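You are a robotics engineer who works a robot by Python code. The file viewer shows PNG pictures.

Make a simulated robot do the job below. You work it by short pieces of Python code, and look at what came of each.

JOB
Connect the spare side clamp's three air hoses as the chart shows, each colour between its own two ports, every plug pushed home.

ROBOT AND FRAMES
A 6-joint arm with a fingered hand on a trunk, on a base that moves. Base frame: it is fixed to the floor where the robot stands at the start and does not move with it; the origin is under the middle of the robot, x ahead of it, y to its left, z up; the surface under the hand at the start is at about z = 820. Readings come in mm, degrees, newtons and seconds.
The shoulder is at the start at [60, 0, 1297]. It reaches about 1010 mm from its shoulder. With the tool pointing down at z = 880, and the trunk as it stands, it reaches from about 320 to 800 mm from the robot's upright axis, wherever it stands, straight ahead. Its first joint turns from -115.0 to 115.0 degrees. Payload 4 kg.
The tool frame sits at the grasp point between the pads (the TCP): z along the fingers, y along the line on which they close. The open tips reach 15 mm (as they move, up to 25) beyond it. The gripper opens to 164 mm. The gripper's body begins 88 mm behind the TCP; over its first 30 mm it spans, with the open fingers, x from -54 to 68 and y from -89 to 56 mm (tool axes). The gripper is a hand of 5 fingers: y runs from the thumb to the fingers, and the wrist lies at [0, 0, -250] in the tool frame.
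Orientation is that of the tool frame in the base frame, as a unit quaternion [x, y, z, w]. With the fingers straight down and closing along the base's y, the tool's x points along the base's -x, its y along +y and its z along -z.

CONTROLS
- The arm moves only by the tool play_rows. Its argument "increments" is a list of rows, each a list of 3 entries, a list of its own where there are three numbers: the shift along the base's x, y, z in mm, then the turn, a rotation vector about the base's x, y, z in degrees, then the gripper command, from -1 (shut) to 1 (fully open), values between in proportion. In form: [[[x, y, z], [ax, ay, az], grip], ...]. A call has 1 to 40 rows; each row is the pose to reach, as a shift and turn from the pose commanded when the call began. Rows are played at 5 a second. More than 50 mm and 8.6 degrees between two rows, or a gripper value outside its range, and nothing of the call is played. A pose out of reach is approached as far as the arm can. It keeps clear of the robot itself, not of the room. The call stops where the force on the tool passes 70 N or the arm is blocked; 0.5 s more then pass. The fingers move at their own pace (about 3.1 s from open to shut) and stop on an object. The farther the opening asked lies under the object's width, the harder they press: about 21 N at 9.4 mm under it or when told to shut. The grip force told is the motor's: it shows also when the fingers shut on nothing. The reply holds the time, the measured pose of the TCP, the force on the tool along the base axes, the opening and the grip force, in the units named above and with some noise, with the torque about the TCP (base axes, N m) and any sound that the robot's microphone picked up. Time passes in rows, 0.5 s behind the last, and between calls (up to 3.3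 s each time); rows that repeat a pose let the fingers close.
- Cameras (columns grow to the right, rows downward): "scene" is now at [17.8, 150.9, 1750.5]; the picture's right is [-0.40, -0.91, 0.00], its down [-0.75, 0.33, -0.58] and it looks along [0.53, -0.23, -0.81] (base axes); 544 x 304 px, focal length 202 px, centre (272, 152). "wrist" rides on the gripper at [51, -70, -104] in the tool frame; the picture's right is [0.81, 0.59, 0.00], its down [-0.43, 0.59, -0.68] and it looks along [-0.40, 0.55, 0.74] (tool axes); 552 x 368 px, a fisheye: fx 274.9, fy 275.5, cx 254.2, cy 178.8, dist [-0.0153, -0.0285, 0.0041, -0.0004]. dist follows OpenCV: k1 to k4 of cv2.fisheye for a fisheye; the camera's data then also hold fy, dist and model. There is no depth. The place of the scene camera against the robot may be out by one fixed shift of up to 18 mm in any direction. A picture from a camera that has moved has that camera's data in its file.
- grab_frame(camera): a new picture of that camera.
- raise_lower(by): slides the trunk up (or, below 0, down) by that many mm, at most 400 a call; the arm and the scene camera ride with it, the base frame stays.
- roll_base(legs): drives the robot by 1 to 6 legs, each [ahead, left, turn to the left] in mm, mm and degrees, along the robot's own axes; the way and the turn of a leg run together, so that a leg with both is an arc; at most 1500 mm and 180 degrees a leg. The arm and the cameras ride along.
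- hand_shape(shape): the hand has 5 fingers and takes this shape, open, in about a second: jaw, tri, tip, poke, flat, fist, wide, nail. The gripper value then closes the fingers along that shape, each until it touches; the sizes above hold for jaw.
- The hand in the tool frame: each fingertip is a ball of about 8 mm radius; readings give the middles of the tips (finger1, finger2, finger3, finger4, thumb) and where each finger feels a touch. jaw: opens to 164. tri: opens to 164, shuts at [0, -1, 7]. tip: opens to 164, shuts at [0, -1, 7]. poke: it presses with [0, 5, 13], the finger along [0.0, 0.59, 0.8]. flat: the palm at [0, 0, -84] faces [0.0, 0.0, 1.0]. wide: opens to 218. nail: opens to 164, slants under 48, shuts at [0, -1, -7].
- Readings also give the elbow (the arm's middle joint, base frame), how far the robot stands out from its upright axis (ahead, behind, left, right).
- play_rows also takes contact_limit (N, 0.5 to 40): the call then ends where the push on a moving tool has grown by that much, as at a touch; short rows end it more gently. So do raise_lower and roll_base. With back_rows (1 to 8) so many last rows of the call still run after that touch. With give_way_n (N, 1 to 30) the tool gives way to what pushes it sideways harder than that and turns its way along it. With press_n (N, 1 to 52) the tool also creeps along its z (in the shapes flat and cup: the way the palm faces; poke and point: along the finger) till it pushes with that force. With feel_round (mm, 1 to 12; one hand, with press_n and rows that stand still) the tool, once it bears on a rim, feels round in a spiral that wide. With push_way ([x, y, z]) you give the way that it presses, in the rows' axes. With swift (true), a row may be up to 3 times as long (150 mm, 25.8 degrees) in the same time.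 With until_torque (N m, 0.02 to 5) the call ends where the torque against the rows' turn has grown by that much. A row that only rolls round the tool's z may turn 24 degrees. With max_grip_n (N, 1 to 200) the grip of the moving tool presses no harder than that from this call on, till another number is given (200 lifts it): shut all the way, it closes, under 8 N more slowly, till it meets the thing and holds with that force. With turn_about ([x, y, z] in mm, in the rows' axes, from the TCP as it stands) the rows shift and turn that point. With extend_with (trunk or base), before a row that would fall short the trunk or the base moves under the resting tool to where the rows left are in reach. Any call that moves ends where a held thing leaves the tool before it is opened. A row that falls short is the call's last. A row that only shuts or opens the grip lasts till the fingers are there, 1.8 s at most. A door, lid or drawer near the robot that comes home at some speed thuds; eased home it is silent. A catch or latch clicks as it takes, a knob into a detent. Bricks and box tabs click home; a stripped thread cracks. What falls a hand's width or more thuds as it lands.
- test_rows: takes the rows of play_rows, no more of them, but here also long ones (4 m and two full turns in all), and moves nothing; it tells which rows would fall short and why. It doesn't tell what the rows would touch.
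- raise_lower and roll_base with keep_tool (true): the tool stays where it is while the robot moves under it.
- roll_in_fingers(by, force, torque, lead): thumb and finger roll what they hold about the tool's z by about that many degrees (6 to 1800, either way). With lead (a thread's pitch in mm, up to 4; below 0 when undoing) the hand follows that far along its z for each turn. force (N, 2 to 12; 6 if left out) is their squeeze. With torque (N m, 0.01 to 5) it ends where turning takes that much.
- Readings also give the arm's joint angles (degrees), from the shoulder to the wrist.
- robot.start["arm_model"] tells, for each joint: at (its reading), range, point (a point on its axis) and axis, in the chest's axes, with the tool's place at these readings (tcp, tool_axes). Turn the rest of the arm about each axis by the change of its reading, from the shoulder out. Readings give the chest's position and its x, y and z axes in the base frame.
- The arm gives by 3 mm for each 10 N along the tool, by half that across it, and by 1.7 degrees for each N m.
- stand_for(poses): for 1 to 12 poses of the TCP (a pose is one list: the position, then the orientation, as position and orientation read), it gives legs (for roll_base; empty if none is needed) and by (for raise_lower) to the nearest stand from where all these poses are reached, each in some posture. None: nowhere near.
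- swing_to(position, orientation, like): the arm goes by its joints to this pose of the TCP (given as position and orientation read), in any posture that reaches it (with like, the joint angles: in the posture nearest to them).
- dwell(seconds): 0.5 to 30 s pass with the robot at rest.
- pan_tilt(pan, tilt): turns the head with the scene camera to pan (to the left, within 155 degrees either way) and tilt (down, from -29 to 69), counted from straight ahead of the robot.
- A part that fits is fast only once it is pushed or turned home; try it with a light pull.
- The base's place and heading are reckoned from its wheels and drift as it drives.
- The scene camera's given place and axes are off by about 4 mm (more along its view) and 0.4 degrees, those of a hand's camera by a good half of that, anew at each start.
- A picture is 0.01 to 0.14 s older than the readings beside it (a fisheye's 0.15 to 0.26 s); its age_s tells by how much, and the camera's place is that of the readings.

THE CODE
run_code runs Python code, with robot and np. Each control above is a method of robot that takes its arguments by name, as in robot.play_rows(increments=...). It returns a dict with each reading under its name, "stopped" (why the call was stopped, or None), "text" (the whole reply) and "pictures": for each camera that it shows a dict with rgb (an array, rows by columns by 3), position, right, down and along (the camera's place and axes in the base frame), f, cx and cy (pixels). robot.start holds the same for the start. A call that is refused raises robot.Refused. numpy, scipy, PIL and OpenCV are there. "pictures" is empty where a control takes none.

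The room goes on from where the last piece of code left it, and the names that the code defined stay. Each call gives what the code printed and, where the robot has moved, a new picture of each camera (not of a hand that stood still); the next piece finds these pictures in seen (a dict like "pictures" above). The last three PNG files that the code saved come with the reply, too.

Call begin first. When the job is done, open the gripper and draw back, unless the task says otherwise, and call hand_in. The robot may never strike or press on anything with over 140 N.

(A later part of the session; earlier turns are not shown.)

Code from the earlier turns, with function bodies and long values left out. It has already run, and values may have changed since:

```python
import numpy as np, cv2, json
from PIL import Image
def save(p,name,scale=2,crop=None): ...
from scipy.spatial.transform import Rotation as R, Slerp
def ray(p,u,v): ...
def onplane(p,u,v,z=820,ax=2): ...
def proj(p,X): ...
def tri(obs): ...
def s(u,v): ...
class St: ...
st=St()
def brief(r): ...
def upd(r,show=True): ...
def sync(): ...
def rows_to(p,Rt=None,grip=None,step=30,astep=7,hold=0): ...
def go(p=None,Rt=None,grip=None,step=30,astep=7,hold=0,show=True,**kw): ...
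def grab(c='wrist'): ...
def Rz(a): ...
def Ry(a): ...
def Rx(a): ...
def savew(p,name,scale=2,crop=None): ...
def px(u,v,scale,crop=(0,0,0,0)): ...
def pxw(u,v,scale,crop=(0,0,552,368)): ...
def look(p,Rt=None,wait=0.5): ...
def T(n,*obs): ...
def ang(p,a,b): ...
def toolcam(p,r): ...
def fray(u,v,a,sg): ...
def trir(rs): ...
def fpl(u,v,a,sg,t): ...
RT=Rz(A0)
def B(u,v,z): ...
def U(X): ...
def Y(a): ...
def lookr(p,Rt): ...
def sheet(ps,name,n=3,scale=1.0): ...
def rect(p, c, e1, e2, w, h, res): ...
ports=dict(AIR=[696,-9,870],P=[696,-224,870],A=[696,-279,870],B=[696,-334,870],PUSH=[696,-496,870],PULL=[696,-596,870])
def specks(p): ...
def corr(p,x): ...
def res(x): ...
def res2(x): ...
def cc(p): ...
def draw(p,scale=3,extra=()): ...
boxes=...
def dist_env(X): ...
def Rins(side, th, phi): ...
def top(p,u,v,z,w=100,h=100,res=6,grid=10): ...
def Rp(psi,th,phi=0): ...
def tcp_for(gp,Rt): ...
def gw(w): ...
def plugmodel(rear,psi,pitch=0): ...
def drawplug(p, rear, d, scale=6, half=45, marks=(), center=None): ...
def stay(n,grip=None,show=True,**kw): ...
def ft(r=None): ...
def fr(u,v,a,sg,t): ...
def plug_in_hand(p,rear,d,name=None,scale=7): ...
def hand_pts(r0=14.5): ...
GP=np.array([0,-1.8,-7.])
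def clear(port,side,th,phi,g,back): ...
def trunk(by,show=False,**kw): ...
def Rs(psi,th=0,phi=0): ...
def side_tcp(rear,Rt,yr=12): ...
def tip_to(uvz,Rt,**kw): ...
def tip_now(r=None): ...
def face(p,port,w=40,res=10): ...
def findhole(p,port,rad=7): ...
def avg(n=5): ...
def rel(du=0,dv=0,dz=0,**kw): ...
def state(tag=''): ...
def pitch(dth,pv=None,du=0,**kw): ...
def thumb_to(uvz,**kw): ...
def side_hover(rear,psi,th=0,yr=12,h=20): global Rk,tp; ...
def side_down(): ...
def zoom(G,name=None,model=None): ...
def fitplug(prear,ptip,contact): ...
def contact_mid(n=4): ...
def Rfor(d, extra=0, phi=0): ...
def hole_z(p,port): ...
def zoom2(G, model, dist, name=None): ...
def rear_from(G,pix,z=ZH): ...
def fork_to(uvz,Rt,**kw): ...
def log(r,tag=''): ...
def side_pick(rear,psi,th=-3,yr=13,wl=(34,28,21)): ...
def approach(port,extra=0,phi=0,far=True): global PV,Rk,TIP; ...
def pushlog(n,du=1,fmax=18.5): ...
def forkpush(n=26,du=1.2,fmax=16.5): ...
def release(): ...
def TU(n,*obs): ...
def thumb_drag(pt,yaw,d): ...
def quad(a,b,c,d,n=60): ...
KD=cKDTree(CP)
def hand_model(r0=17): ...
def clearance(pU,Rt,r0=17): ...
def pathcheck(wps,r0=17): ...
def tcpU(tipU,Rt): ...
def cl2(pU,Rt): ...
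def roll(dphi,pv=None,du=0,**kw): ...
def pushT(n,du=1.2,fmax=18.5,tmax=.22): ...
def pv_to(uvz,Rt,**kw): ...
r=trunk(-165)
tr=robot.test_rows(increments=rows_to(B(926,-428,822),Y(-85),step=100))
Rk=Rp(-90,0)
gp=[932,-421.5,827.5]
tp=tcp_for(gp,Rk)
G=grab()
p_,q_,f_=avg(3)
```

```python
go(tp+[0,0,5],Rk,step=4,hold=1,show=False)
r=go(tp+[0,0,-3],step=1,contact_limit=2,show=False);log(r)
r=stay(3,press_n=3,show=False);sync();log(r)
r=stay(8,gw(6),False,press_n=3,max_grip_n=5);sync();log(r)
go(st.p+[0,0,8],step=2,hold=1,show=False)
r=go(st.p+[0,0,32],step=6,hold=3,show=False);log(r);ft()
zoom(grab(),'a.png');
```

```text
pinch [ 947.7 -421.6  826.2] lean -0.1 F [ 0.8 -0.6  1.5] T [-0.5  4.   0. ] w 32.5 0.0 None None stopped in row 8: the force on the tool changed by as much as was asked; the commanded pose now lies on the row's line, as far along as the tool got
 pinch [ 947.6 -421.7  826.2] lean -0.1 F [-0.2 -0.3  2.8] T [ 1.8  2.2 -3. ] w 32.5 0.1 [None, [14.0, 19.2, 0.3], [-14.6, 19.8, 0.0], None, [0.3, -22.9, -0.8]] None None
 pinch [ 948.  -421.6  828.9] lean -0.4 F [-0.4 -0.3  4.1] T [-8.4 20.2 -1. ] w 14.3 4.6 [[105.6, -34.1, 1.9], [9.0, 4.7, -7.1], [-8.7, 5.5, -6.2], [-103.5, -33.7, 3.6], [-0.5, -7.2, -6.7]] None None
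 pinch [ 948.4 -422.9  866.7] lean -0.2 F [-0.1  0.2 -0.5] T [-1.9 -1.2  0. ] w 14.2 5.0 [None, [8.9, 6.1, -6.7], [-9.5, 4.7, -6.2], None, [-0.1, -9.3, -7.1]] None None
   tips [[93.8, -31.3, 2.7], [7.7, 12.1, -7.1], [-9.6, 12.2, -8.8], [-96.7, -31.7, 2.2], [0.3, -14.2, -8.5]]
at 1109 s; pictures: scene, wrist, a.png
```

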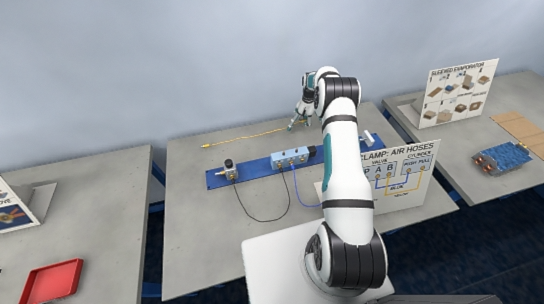

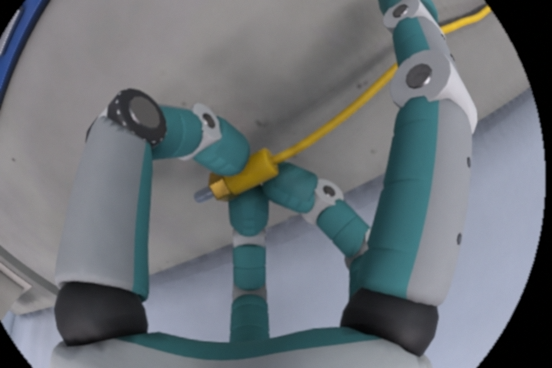

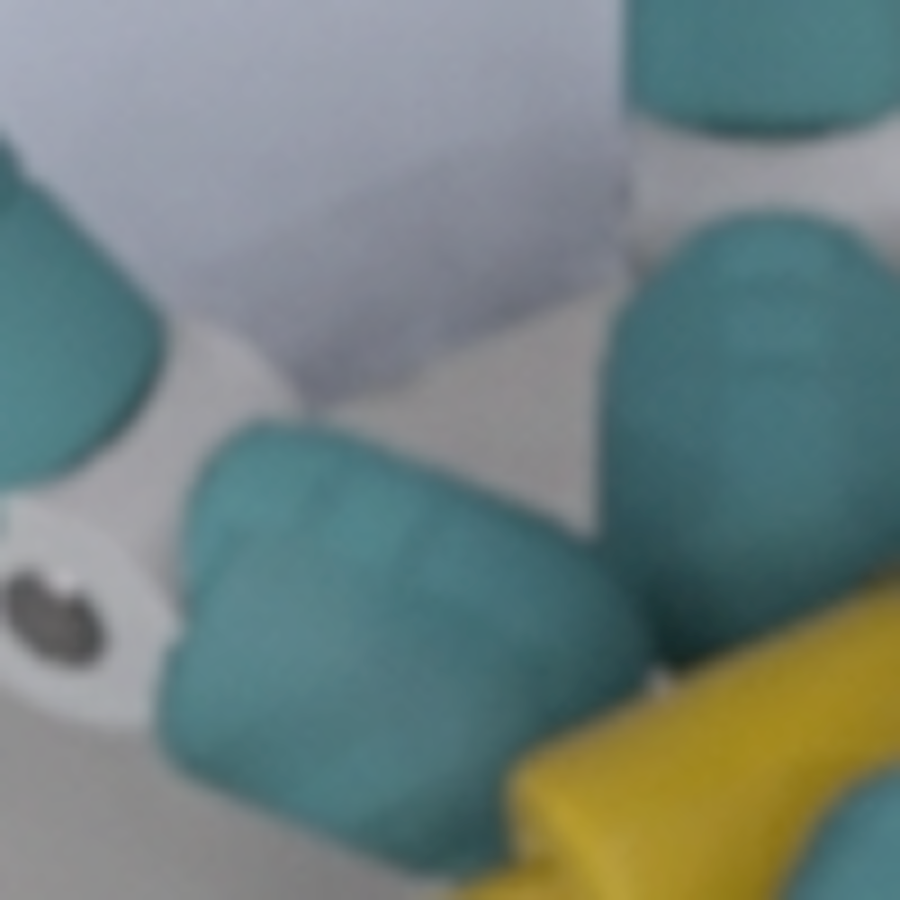

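```python
r=go(B(905,-300,1000),step=15,show=False)
r=go(B(880,-110,1130),step=15,hold=1,show=False);log(r)
r=trunk(250);log(r);print(r['chest position'])
r=go(B(870,-110,1440),step=8,hold=4,show=False);log(r);print(r['joint angles'],U(st.p))
S=robot.grab_frame(camera='scene')['pictures']['scene']
Image.fromarray(cv2.resize(S['rgb'][60:260,150:400],None,fx=4,fy=4,interpolation=cv2.INTER_CUBIC)).save('b.png')
```

```text
pinch [ 896.7 -107.5 1132.9] lean -0.2 F [-0.1  0.9 -0.1] T [ 1.2 -1.9  0. ] w 14.6 4.6 [None, [9.0, 4.8, -8.1], [-9.0, 4.7, -7.2], None, [-1.2, -9.6, -6.1]] None None
 pinch [ 895.8 -108.6 1382.3] lean -0.2 F [-0.3  0.8 -0.9] T [-1.2  1.9 -2. ] w 14.3 4.6 [None, [10.0, 4.9, -0.5], [-9.1, 5.1, -6.4], None, [1.3, -8.2, -4.7]] None None
[186.4, -246.3, 1449.5]
 pinch [ 886.1 -109.8 1448.4] lean -0.2 F [-0.1  0.1 -0.3] T [ 0.  0. -1.] w 10.9 3.1 [None, None, [-8.6, 5.2, -2.2], None, [-5.4, -7.8, -1.4]] None None
[-10.5, 28.9, 0.0, 73.3, -0.1, 78.0, 10.5] [ 870. -110. 1440.]
at 1122 s; pictures: scene, wrist, b.png
```

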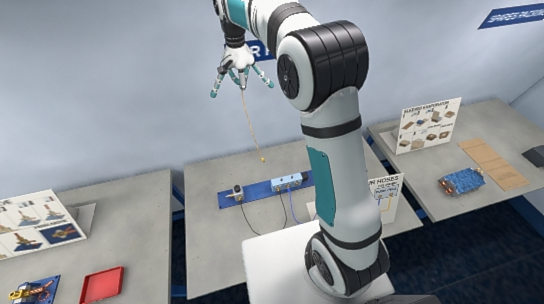

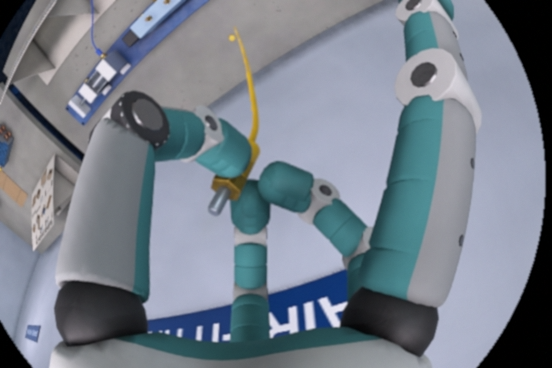

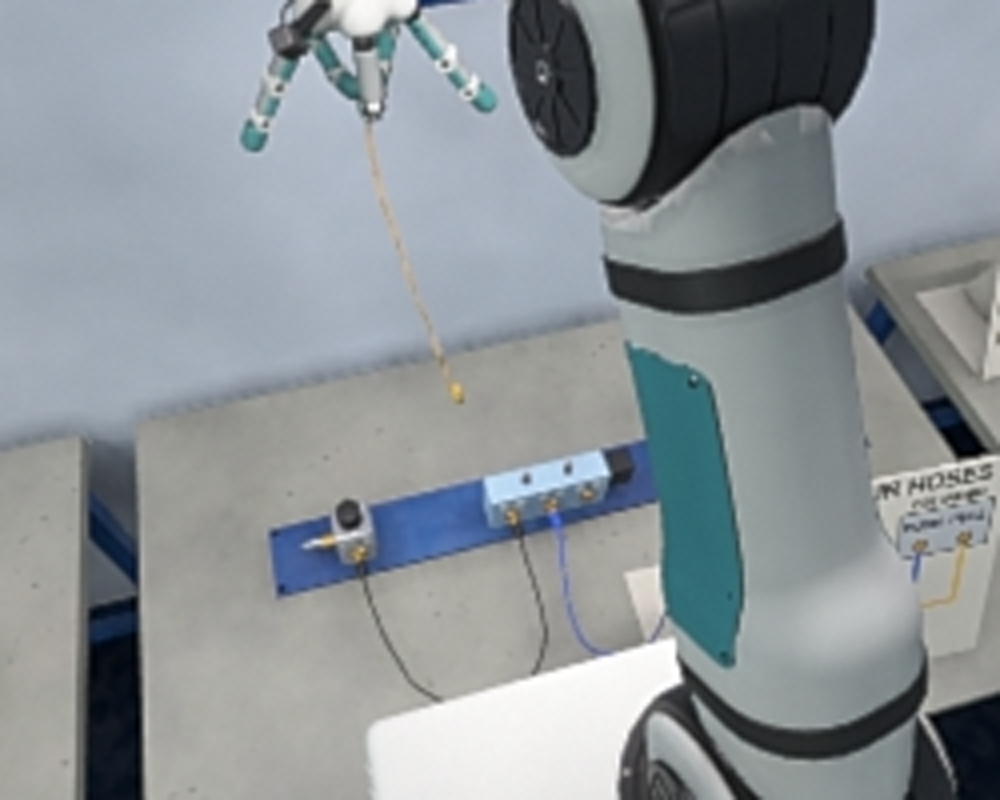

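```python
r=robot.dwell(seconds=0.5);st.r=r;log(r)
t=r.get('touch');stable=bool(t and t[2] and t[4] and r['gripper_width']>9.5 and t[4][0]>-7.5)
print('stable',stable)
def held(r): 
    t=r.get('touch');return bool(t and t[4] and r['gripper_width']>8)
if stable:
    r=upd(robot.roll_base(legs=[[-150,0,0]]),False);sync();log(r)
    way=[(620,-90,1435,-90),(570,190,1405,-90),(545,190,1365,-90),(470,120,1270,-90),(420,20,1150,-85),(430,-70,1030,-60),(500,-110,930,-35),(560,-125,860,-20)]
    P0=st.p.copy();R_0=st.R;rows=[];pc,Rc=P0,R_0
    for u_,v_,z_,ps in way:
        p1=B(u_,v_,z_);R1=Rp(ps,0);n=int(np.ceil(np.linalg.norm(p1-pc)/32))
        for i in range(1,n+1):
            pi=pc+(p1-pc)*i/n;Ri=R.from_rotvec((R1*Rc.inv()).as_rotvec()*i/n)*Rc
            rows.append([(pi-P0).tolist(),(Ri*R_0.inv()).as_rotvec(degrees=True).tolist(),float(st.grip)])
        pc,Rc=p1,R1
    print(len(rows))
    if len(rows)<=40:
        r=upd(robot.play_rows(increments=rows),False);sync();log(r)
    else:
        for u_,v_,z_,ps in way:
            r=go(B(u_,v_,z_),Rp(ps,0),step=32,show=False);log(r)
            if r['stopped']: break
else:
    r=go(B(860,-60,1330),step=40,show=False);log(r)
    r=trunk(-250);log(r)
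    r=go(B(850,200,900),step=40,show=False);log(r)
S=robot.grab_frame(camera='scene')['pictures']['scene']
Image.fromarray(cv2.resize(S['rgb'][60:260,150:400],None,fx=4,fy=4,interpolation=cv2.INTER_CUBIC)).save('b.png')
```

```text
pinch [ 886.1 -109.8 1448.4] lean -0.2 F [-0.2 -0.4 -0.1] T [-3.9 -1.5  2. ] w 10.5 3.0 [None, None, [-9.9, 4.6, -1.4], None, [-5.1, -9.1, -2.3]] None None
stable True
 pinch [ 736.  -108.8 1449.9] lean -0.2 F [-0.7 -0.6  0.6] T [ 1.   0.1 -2. ] w 10.5 2.9 [None, None, [-9.0, 3.9, -0.6], None, [-4.8, -9.4, -1.3]] None None
39
 pinch [ 566.2 -111.2  863.3] lean -0.1 F [-0.   0.2 -1.2] T [ 1.1 -0.9  1. ] w 8.3 5.3 [None, None, [-8.6, 4.8, -0.1], None, [-5.0, -7.9, 1.5]] None None
at 1137 s; pictures: scene, wrist, b.png
```

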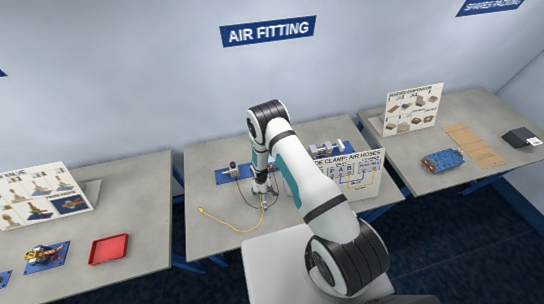

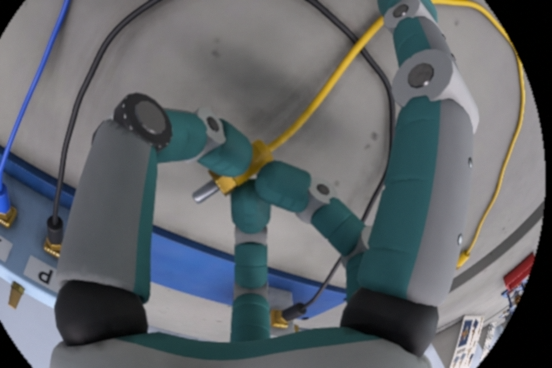

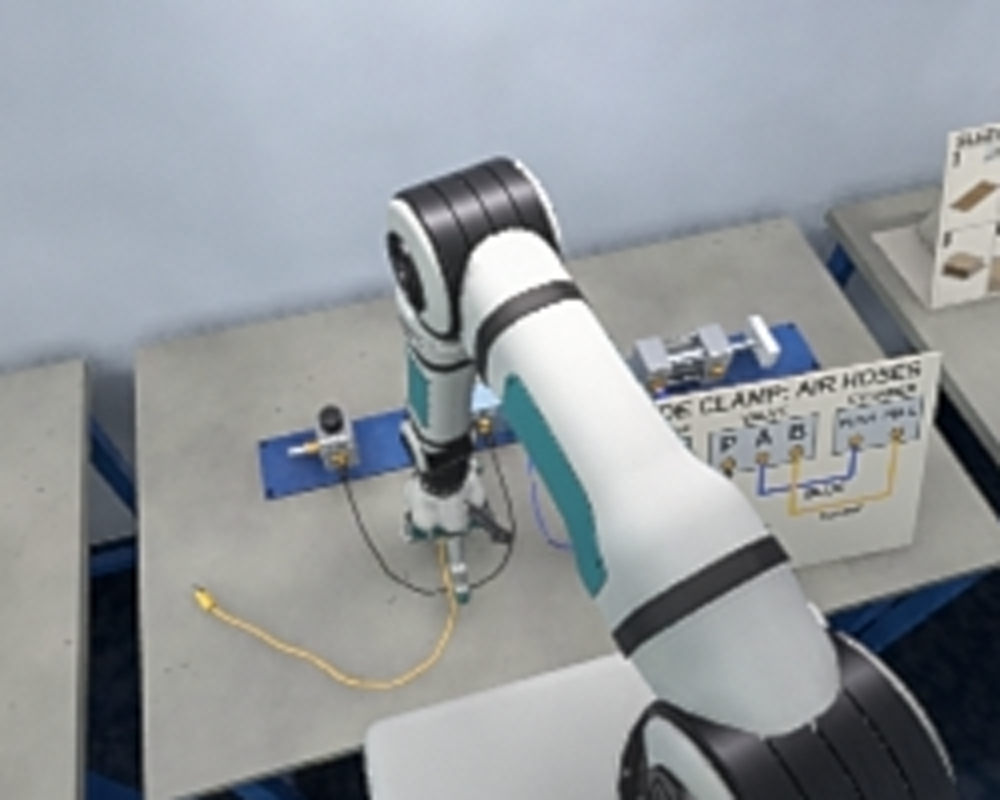

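```python
r=rel(8,-3,-35,step=2.5,contact_limit=2,show=False);log(r)
r=stay(6,gw(36),False);log(r)
r=rel(0,0,50,step=8,show=False);log(r)
r=go(st.p+[0,0,20],grip=0.8,hold=4,show=False)
r=trunk(-120,keep_tool=True) if False else None
G=look(B(560,-120,900),Rs(-20))
Image.fromarray(top(G,570,-125,827.5,140,140,6,10)).save('a.png')
print(st.r['joint angles'],st.r['chest position'])
```

```text
pinch [ 571.8 -114.   837.4] lean -0.1 F [-0.9 -0.  -0.5] T [ 0.9  1.1 -4. ] w 8.2 4.8 [None, None, [-8.1, 4.8, -0.2], None, [-5.2, -7.6, 1.3]] None stopped in row 13: the force on the tool changed by as much as was asked; the commanded pose now lies on the row's line, as far along as the tool got
 pinch [ 572.  -114.   837.5] lean -0.1 F [ 0.  -0.1  0.2] T [ 0.2 -2.   0. ] w 36.4 0.1 None None None
 pinch [ 572.1 -114.6  889.6] lean -0.1 F [ 0.2 -0.7 -0.4] T [-3.6  4.6 -3. ] w 36.4 0.0 None None None
[-13.3, 68.3, 0.0, 102.1, -1.6, 9.5, 35.2] [38.0, -228.6, 1449.5]
at 1149 s; pictures: scene, wrist, a.png
```

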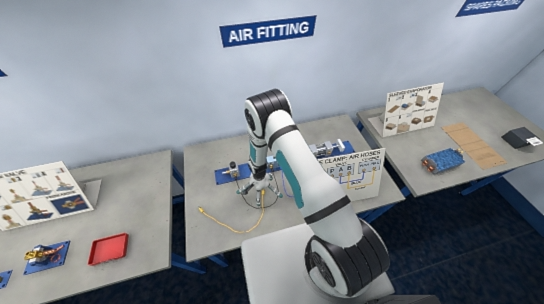

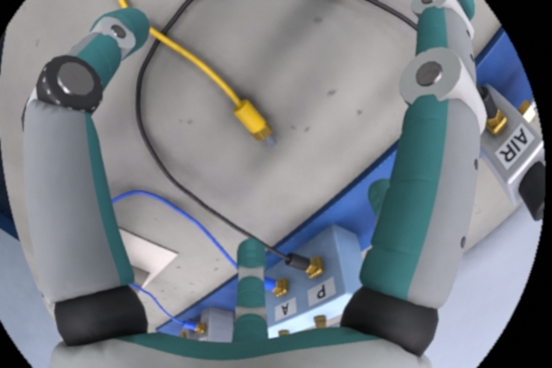

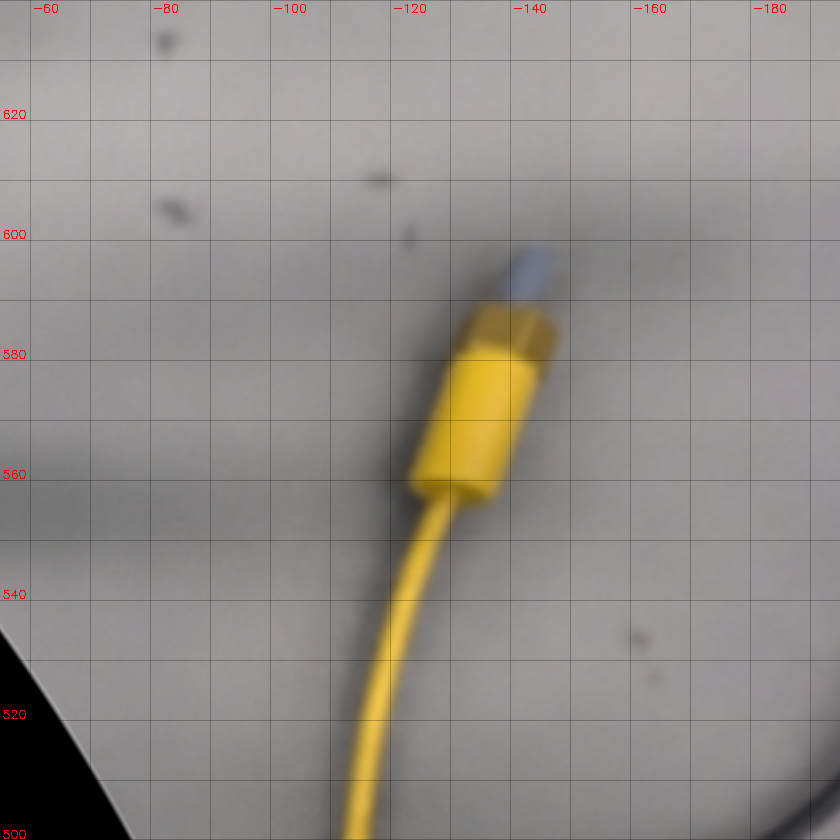

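```python
go(B(560,-120,1050),Rs(-20),show=False)
r=trunk(-130);print(r['chest position'],U(st.p))
G=look(B(555,-125,890),Rs(-20))
Image.fromarray(top(G,570,-130,827.5,80,100,8,10)).save('a.png')
print(st.r['joint angles'])
```

```text
[37.7, -230.0, 1322.1] [ 560.8 -119.7  921.3]
[-12.5, 49.9, 0.0, 114.6, 0.6, 15.2, 32.3]
at 1154 s; pictures: scene, wrist, a.png
```

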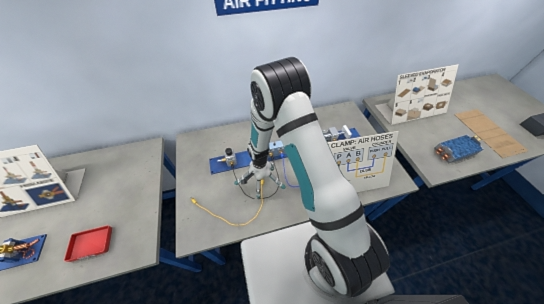

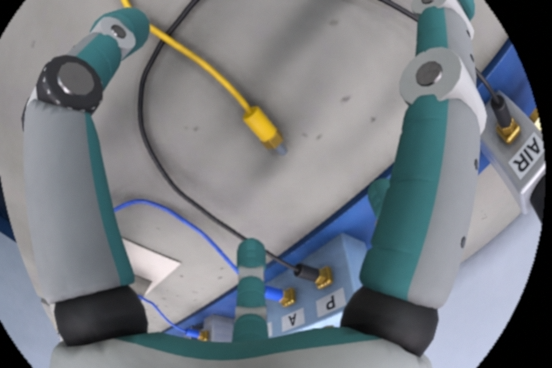

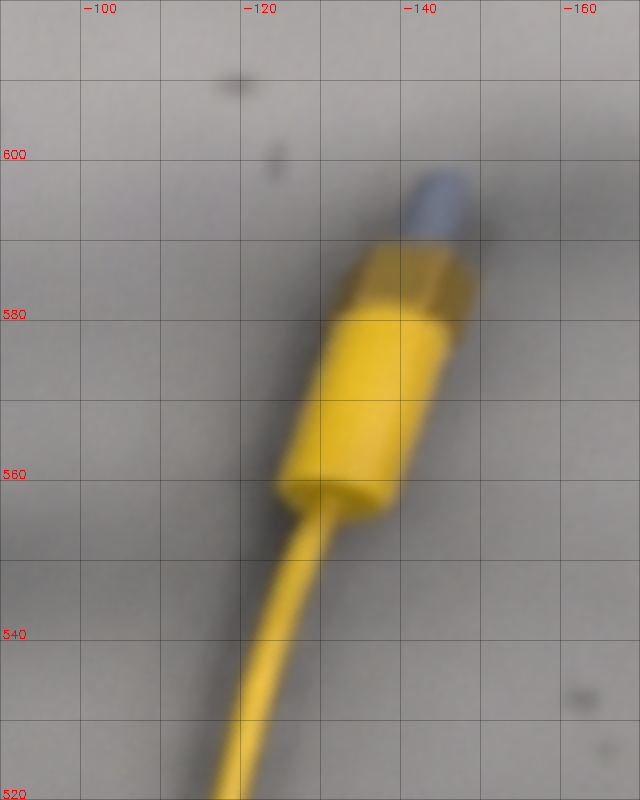

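```python
PV=np.array([0,15,-6.3])
side_pick([557.3,-131.3,827.5],-19,-4.5,13)
cm=contact_mid();print(cm)
G=grab();zoom(G,'a.png');
```

```text
time:1160.1 | position:[525.2, -188.4, 822.3] | orientation:[0.847, 0.531, -0.017, -0.034] | force:[0.9, 0.5, 1.5] | torque:[-0.02, 0.0, -0.02] | gripper_width:42.9 | finger_force:0.0 | stopped:stopped in row 8: the force on the tool changed by as much as was asked; the commanded pose now lies on the row's line, as far along as the tool got
   >> touch: [-, -, [-16.9, 24.5, 0.4], -, -]
   tips [[111.1, -35.9, -9.4], [17.3, 24.1, -8.0], [-17.3, 24.3, -8.0], [-105.5, -34.0, -5.1], [0.1, -29.5, -7.2]]
 pinch [ 558.5 -131.9  827.2] lean -4.0 F [-0.  -0.1  0.6] T [-3.1  0.6  0. ] w 33.5 0.1 None None None
 pinch [ 558.4 -131.9  827.2] lean -4.0 F [-0.  -0.   0.6] T [ 1.9  1.2 -5. ] w 28.4 0.0 [None, [7.4, 18.5, -7.6], [-6.6, 19.1, -7.2], None, None] None None
 pinch [ 558.1 -131.9  827.5] lean -4.1 F [-0.2 -0.   1.6] T [-3.  -0.4  1. ] w 20.7 0.1 [None, [7.2, 14.7, -5.9], [-7.0, 14.6, -6.0], None, None] None None
 pinch [ 558.  -132.1  868.7] lean -4.1 F [-0.3  0.2 -0.1] T [-3.2  1.6 -1. ] w 21.1 0.0 [None, [7.0, 15.4, -7.1], [-6.9, 15.3, -7.4], None, None] None None
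   tips [[113.3, -38.2, -11.6], [12.5, 15.0, -7.0], [-12.4, 15.1, -6.8], [-107.2, -34.9, -5.7], [0.2, -17.7, -7.6]]
[ 0.1 15.1 -6.6]
at 1172 s; pictures: scene, wrist, b.png, a.png
```

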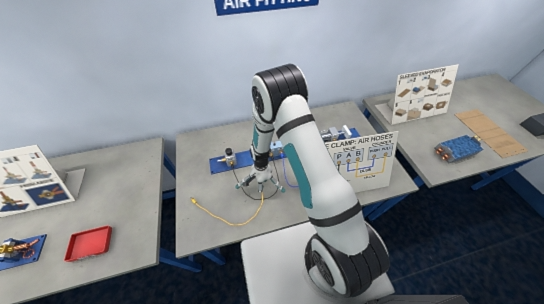

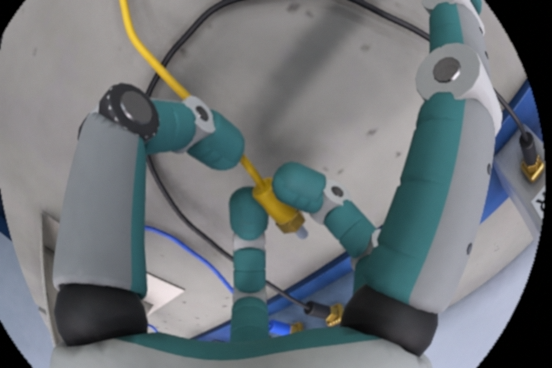

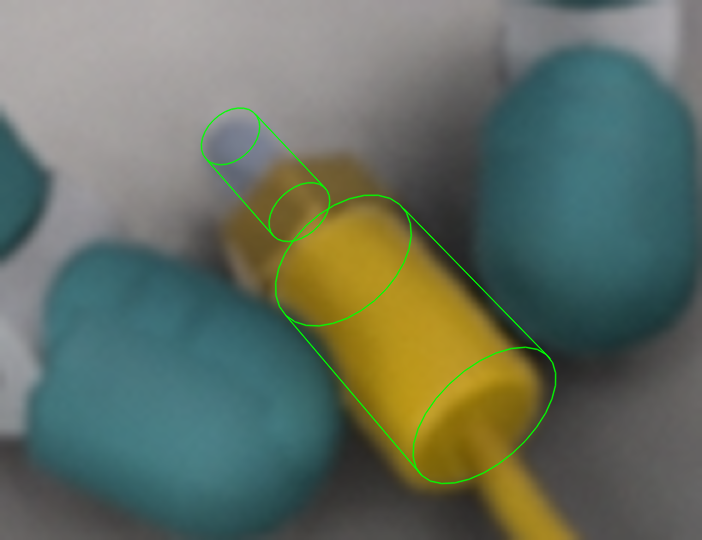

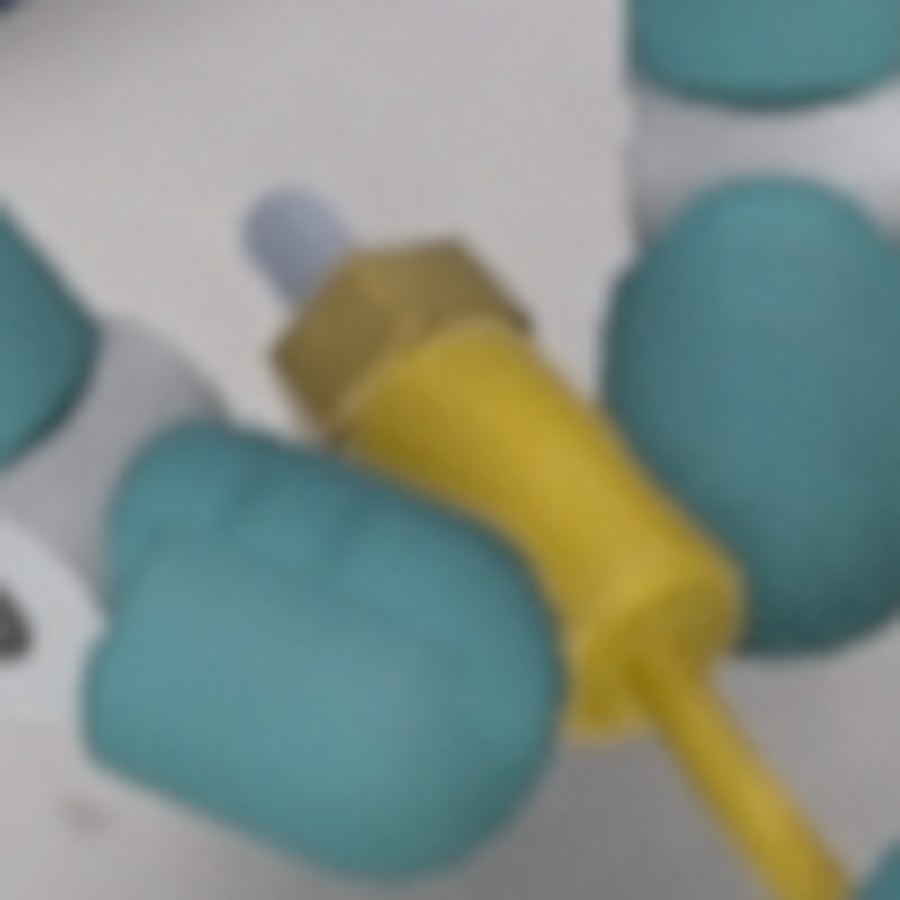

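```python
PR,PD=fitplug((655,650),(286,230),cm)
zoom(G,'a.png',(PR,PD))
TIP=PR+43.5*PD;P=np.array(ports['B'])
def cl3(pU,Rt,r0=17):
    Pp,rad,N=hand_model(r0);X=np.array(pU)+(RT.inv()*Rt).apply(Pp);N=np.array(N)
    d=KD.query(X)[0]-rad;d2,w=dist_env(X);d2=d2-rad;m=lambda k:np.array([n.startswith(k) for n in N])
    return 'cam %d wr %d f4c %d | f2 %.1f f3 %.1f f1 %d f4 %d'%(d[m('cam')].min(),d[m('body')].min(),d[m('f4')].min(),d2[m('f2')].min(),d2[m('f3')].min(),d2[m('f1')].min(),d2[m('f4')].min())
for du in(-25,-5,6):
  for phi in(0,-6,-10):
    print(du,phi,[cl3(tcpU(P+[du,0,0],Rfor(PD,ex,phi)),Rfor(PD,ex,phi)) for ex in(0,8,14)])
```

```text
rear [-0.1 10.4 -6.6] yaw(to +x) -2.2 pitch(nose to +z) -2.1 tip [-1.7 53.8 -8.2] res [ 0.1 -0.1  0.  -0.   0.5  0.   0.2]
-25 0 ['cam 48 wr 12 f4c 12 | f2 26.3 f3 23.5 f1 30 f4 30', 'cam 46 wr -16 f4c 9 | f2 30.3 f3 27.5 f1 18 f4 19', 'cam 46 wr -35 f4c 5 | f2 32.2 f3 30.4 f1 10 f4 11']
-25 -6 ['cam 60 wr 20 f4c 15 | f2 26.3 f3 23.4 f1 21 f4 39', 'cam 56 wr -2 f4c 12 | f2 30.3 f3 27.4 f1 9 f4 29', 'cam 54 wr -14 f4c 10 | f2 31.2 f3 30.3 f1 1 f4 21']
-25 -10 ['cam 67 wr 29 f4c 16 | f2 26.3 f3 23.5 f1 15 f4 46', 'cam 62 wr 9 f4c 14 | f2 30.3 f3 27.5 f1 3 f4 35', 'cam 59 wr 0 f4c 12 | f2 30.6 f3 30.3 f1 -4 f4 27']
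-5 0 ['cam 58 wr 31 f4c 28 | f2 6.3 f3 3.7 f1 30 f4 30', 'cam 56 wr 1 f4c 21 | f2 10.3 f3 7.6 f1 18 f4 19', 'cam 55 wr -21 f4c 18 | f2 13.1 f3 10.5 f1 10 f4 11']
-5 -6 ['cam 69 wr 38 f4c 32 | f2 6.3 f3 3.4 f1 21 f4 39', 'cam 65 wr 11 f4c 28 | f2 10.3 f3 7.4 f1 9 f4 29', 'cam 63 wr -5 f4c 24 | f2 13.2 f3 10.3 f1 1 f4 21']
-5 -10 ['cam 76 wr 45 f4c 34 | f2 6.3 f3 3.5 f1 15 f4 46', 'cam 71 wr 21 f4c 32 | f2 10.3 f3 7.5 f1 3 f4 35', 'cam 68 wr 7 f4c 29 | f2 13.2 f3 10.3 f1 -4 f4 27']
6 0 ['cam 65 wr 42 f4c 35 | f2 -4.7 f3 -6.1 f1 30 f4 30', 'cam 62 wr 12 f4c 30 | f2 -0.7 f3 -3.0 f1 18 f4 19', 'cam 61 wr -11 f4c 28 | f2 2.1 f3 -0.3 f1 10 f4 11']
6 -6 ['cam 75 wr 48 f4c 42 | f2 -4.7 f3 -7.6 f1 21 f4 39', 'cam 71 wr 21 f4c 36 | f2 -0.7 f3 -3.6 f1 9 f4 29', 'cam 69 wr 1 f4c 33 | f2 2.2 f3 -0.7 f1 1 f4 21']
6 -10 ['cam 82 wr 55 f4c 45 | f2 -4.7 f3 -7.5 f1 15 f4 46', 'cam 77 wr 29 f4c 40 | f2 -0.7 f3 -3.5 f1 3 f4 35', 'cam 74 wr 13 f4c 37 | f2 2.2 f3 -0.7 f1 -4 f4 27']
at 1172 s; pictures: a.png
```

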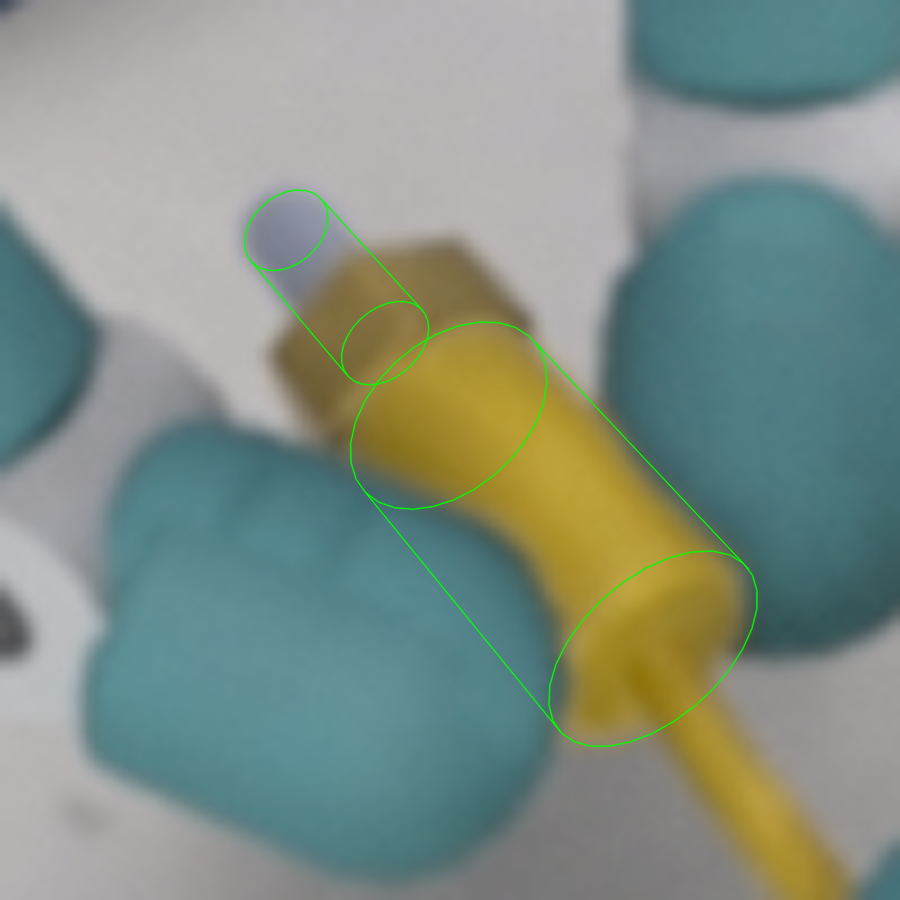

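```python
boxes['valve']=([704,-359,830],[744,-189,910.5])
Rk=Rfor(PD,0,-6)
wps=[((570,-140,925),Rs(-15,-3)),((615,-230,925),Rs(-8,-2,-6)),(tcpU(P+[-24,0,45],Rk),Rk),(tcpU(P+[-24,0,0],Rk),Rk)]
pathcheck(wps)
for p_,q_ in wps:
    r=go(B(*p_),q_,step=8,astep=2,hold=1,show=False,contact_limit=4);log(r)
    if r['stopped']: break
cm=contact_mid();print(cm)
G=grab();zoom(G,'a.png',(PR,PD));Image.fromarray(face(G,'B',60,8)).save('b.png')
print(hole_z(G,'B'),st.r['joint angles'])
```

```text
[ 570 -140  925] (97, np.str_('f4e')) (31, np.str_('f4'), 'table')
[ 615 -230  925] (59, np.str_('f4e')) (48, np.str_('f2'), 'valve')
[ 620. -330.  910.] (24, np.str_('f4e')) (39, np.str_('f2'), 'valve')
[ 620. -330.  865.] (16, np.str_('f4')) (22, np.str_('f1'), 'table')
 pinch [ 585.8 -145.4  929.3] lean -3.2 F [-0.2 -0.2  0. ] T [-0.9 -1.1 -1. ] w 20.7 0.0 [None, [7.1, 15.2, -6.5], [-6.4, 14.6, -7.1], None, None] None None
 pinch [ 629.7 -232.7  929.8] lean -3.1 F [ 0.3 -0.3 -0.9] T [5.  0.6 0. ] w 20.6 0.1 [None, [7.0, 14.8, -6.2], [-6.9, 15.2, -6.4], None, None] None None
 pinch [ 635.6 -332.1  914.1] lean -2.4 F [ 0.5 -0.4  0.4] T [-0.2  2.  -3. ] w 20.7 0.0 [None, [5.5, 14.7, -5.7], [-6.8, 15.2, -7.6], None, None] None None
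 pinch [ 635.8 -330.8  869.8] lean -2.4 F [ 0.5 -0.1 -0.4] T [ 6.3 -2.3  2. ] w 20.8 0.0 [None, [7.0, 14.7, -5.8], [-5.4, 15.2, -7.4], None, None] None None
[-0.3 14.9 -6.5]
[ 698.6 -326.2  870.8] [9.3, 58.7, 0.0, 98.8, -16.3, 24.7, 3.6]
at 1189 s; pictures: scene, wrist, a.png, b.png
```

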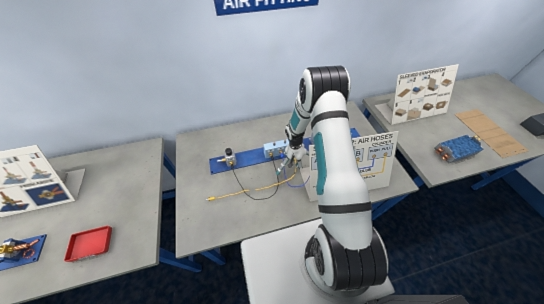

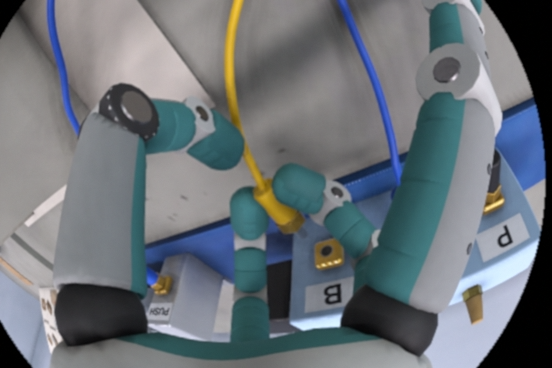

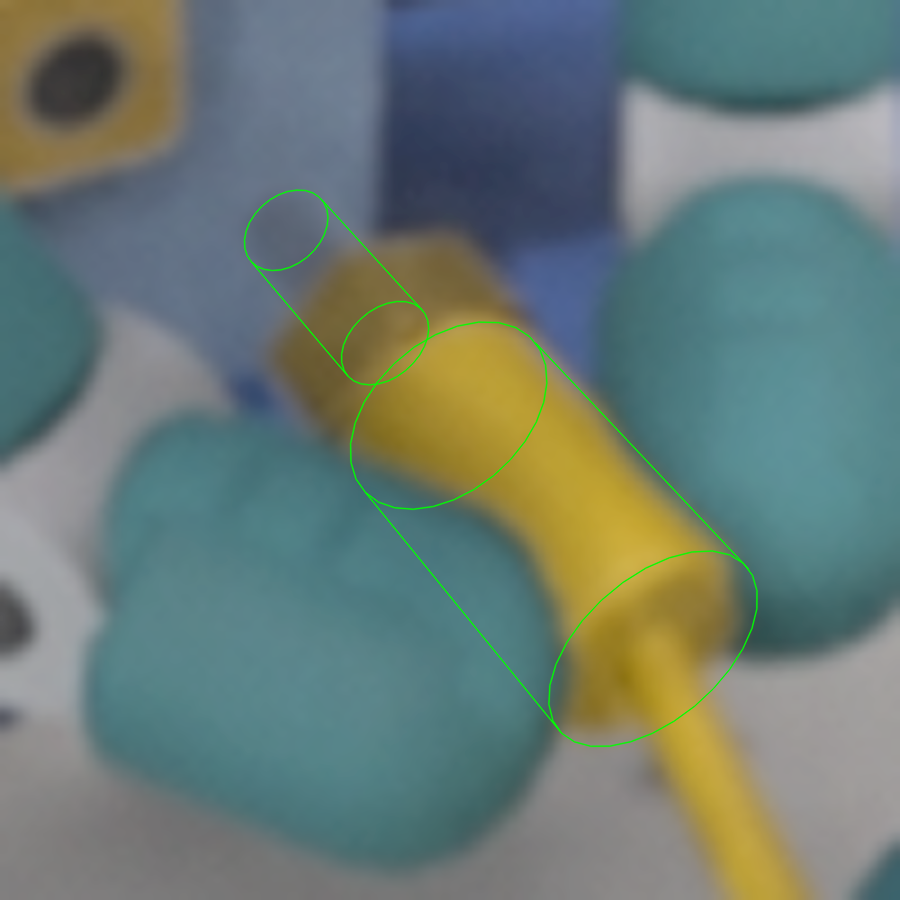

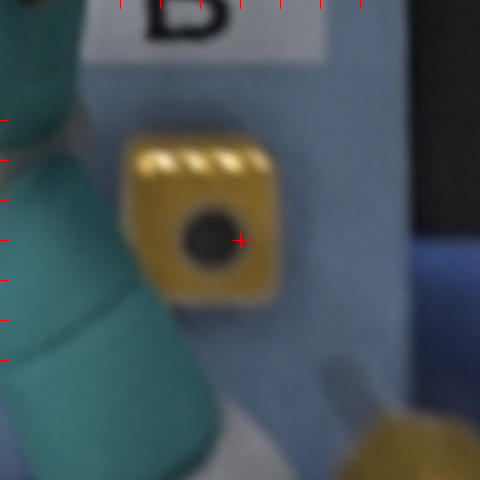

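```python
PR,PD=fitplug((648,638),(284,226),cm);TIP=PR+43.5*PD;Rk=Rfor(PD,0,-6)
p_,q_,f_=avg(3);st.p,st.R=p_,q_
ports['B']=np.array([698.6,-326.2,870.8]);P=ports['B']
tip_to(P+[-15,0,0],Rk,step=3,astep=1,hold=3,show=False);e1=hole_z(grab(),'B');print(e1);state()
P=ports['B']=(P+e1)/2
tip_to(P+[-4,0,0],Rk,step=3,hold=3,show=False);state()
zoom2(grab(),(PR,PD),4,'a.png');
```

```text
rear [-0.4 11.4 -6.5] yaw(to +x) -2.3 pitch(nose to +z) -1.7 tip [-2.1 54.9 -7.7] res [ 0.1 -0.1  0.  -0.   0.3  0.   0.2]
[ 695.5 -326.8  870.8]
 tip [ 682.8 -326.1  870.7] F [ 0.  -0.1 -0.2] touch [None, [6.8, 14.6, -5.2], [-5.6, 14.7, -6.2], None, None]
 tip [ 694.1 -325.6  870.7] F [-0.  -0.1  0. ] touch [None, [6.1, 14.8, -5.8], [-5.8, 14.4, -7.9], None, None]
at 1197 s; pictures: scene, wrist, a.png
```

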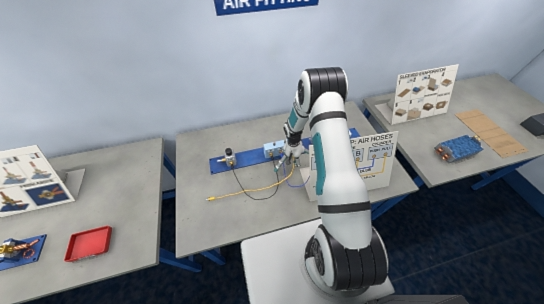

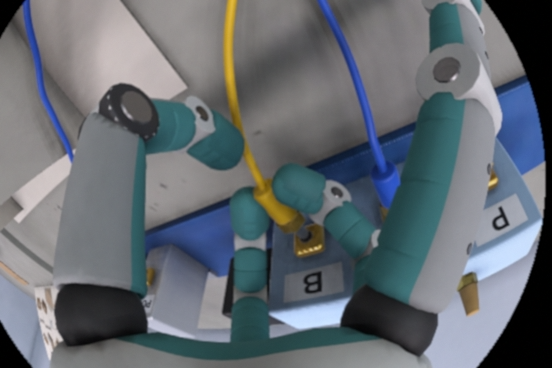

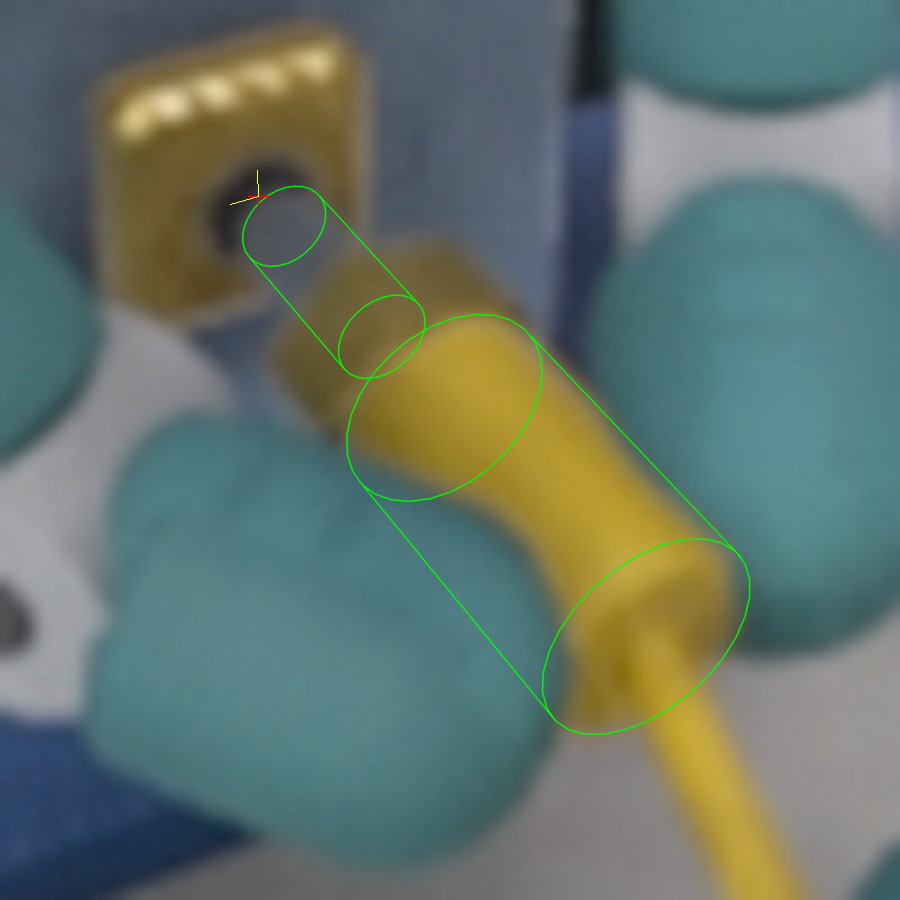

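```python
rel(0,0,-0.7,hold=2,show=False)
r=rel(12,step=1,contact_limit=3.5,show=False);log(r);state()
zoom(grab(),'a.png');
```

```text
pinch [ 659.3 -325.6  868.3] lean -1.2 F [-1.1 -0.2 -0.4] T [ 0.1 -1.   1. ] w 21.4 0.1 [None, [6.1, 15.4, -6.3], [-6.5, 15.4, -7.2], None, None] None stopped in row 10: the force on the tool changed by as much as was asked; the commanded pose now lies on the row's line, as far along as the tool got
 tip [ 699.4 -326.3  868.8] F [-1.5  0.5 -0.2] touch [None, [5.5, 15.7, -6.6], [-5.4, 14.6, -7.1], None, None]
at 1201 s; pictures: scene, wrist, a.png
```

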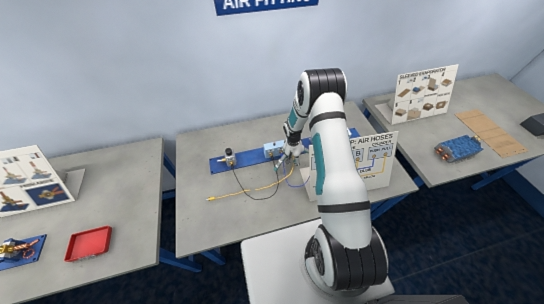

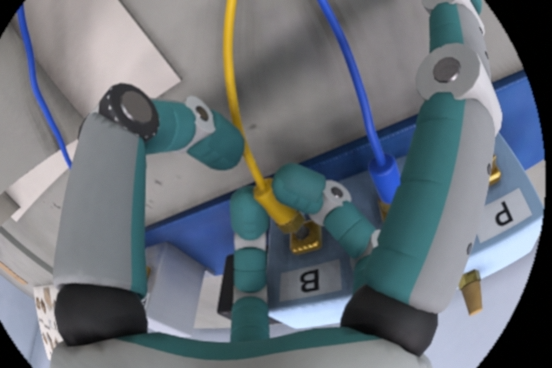

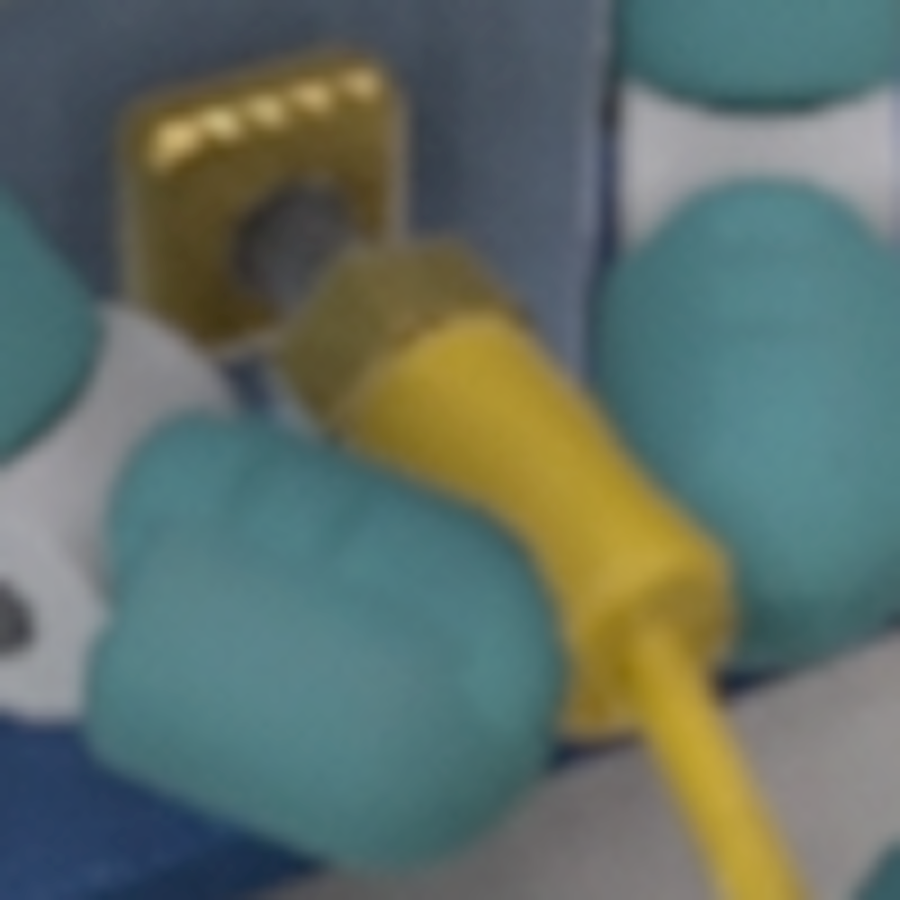

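```python
r=pitch(3,pv=TIP,du=0.5,astep=1,hold=2,show=False);log(r)
r=rel(0,0.3,0.6,hold=1,show=False)
pushT(4,1.0,4.5,.12);state()
zoom(grab(),'a.png');
```

```text
pinch [ 660.2 -326.3  866.6] lean 1.6 F [-0.4 -0.9 -0.6] T [ 4.8  1.6 -2. ] w 21.1 0.0 [None, [6.2, 14.7, -5.9], [-6.4, 14.3, -6.8], None, None] None None
0 pinch [ 660.  -324.9  869.4] lean 1.5 F [-0.9 -0.7 -0.6] T [ 1.8  2.2 -4. ] w 21.1 0.0 [None, [6.0, 14.3, -5.5], [-6.1, 15.5, -7.4], None, None] None None
1 pinch [ 660.7 -324.9  868.3] lean 1.6 F [-3.1 -0.9 -0.1] T [  2.3 -10.8  -5. ] w 21.1 0.0 [None, [6.3, 15.2, -5.8], [-6.2, 15.1, -6.7], None, None] None None
2 pinch [ 660.8 -324.9  868.6] lean 1.5 F [-4.3 -0.4 -1.6] T [  3.8  -6.6 -13. ] w 21.2 0.0 [None, [6.2, 15.8, -6.1], [-6.3, 14.5, -6.8], None, None] None None
torque
 tip [ 700.7 -325.3  871.1] F [-4.5 -0.5 -1.2] touch [None, [5.9, 15.0, -5.5], [-6.0, 15.0, -6.6], None, None]
at 1207 s; pictures: scene, wrist, a.png
```

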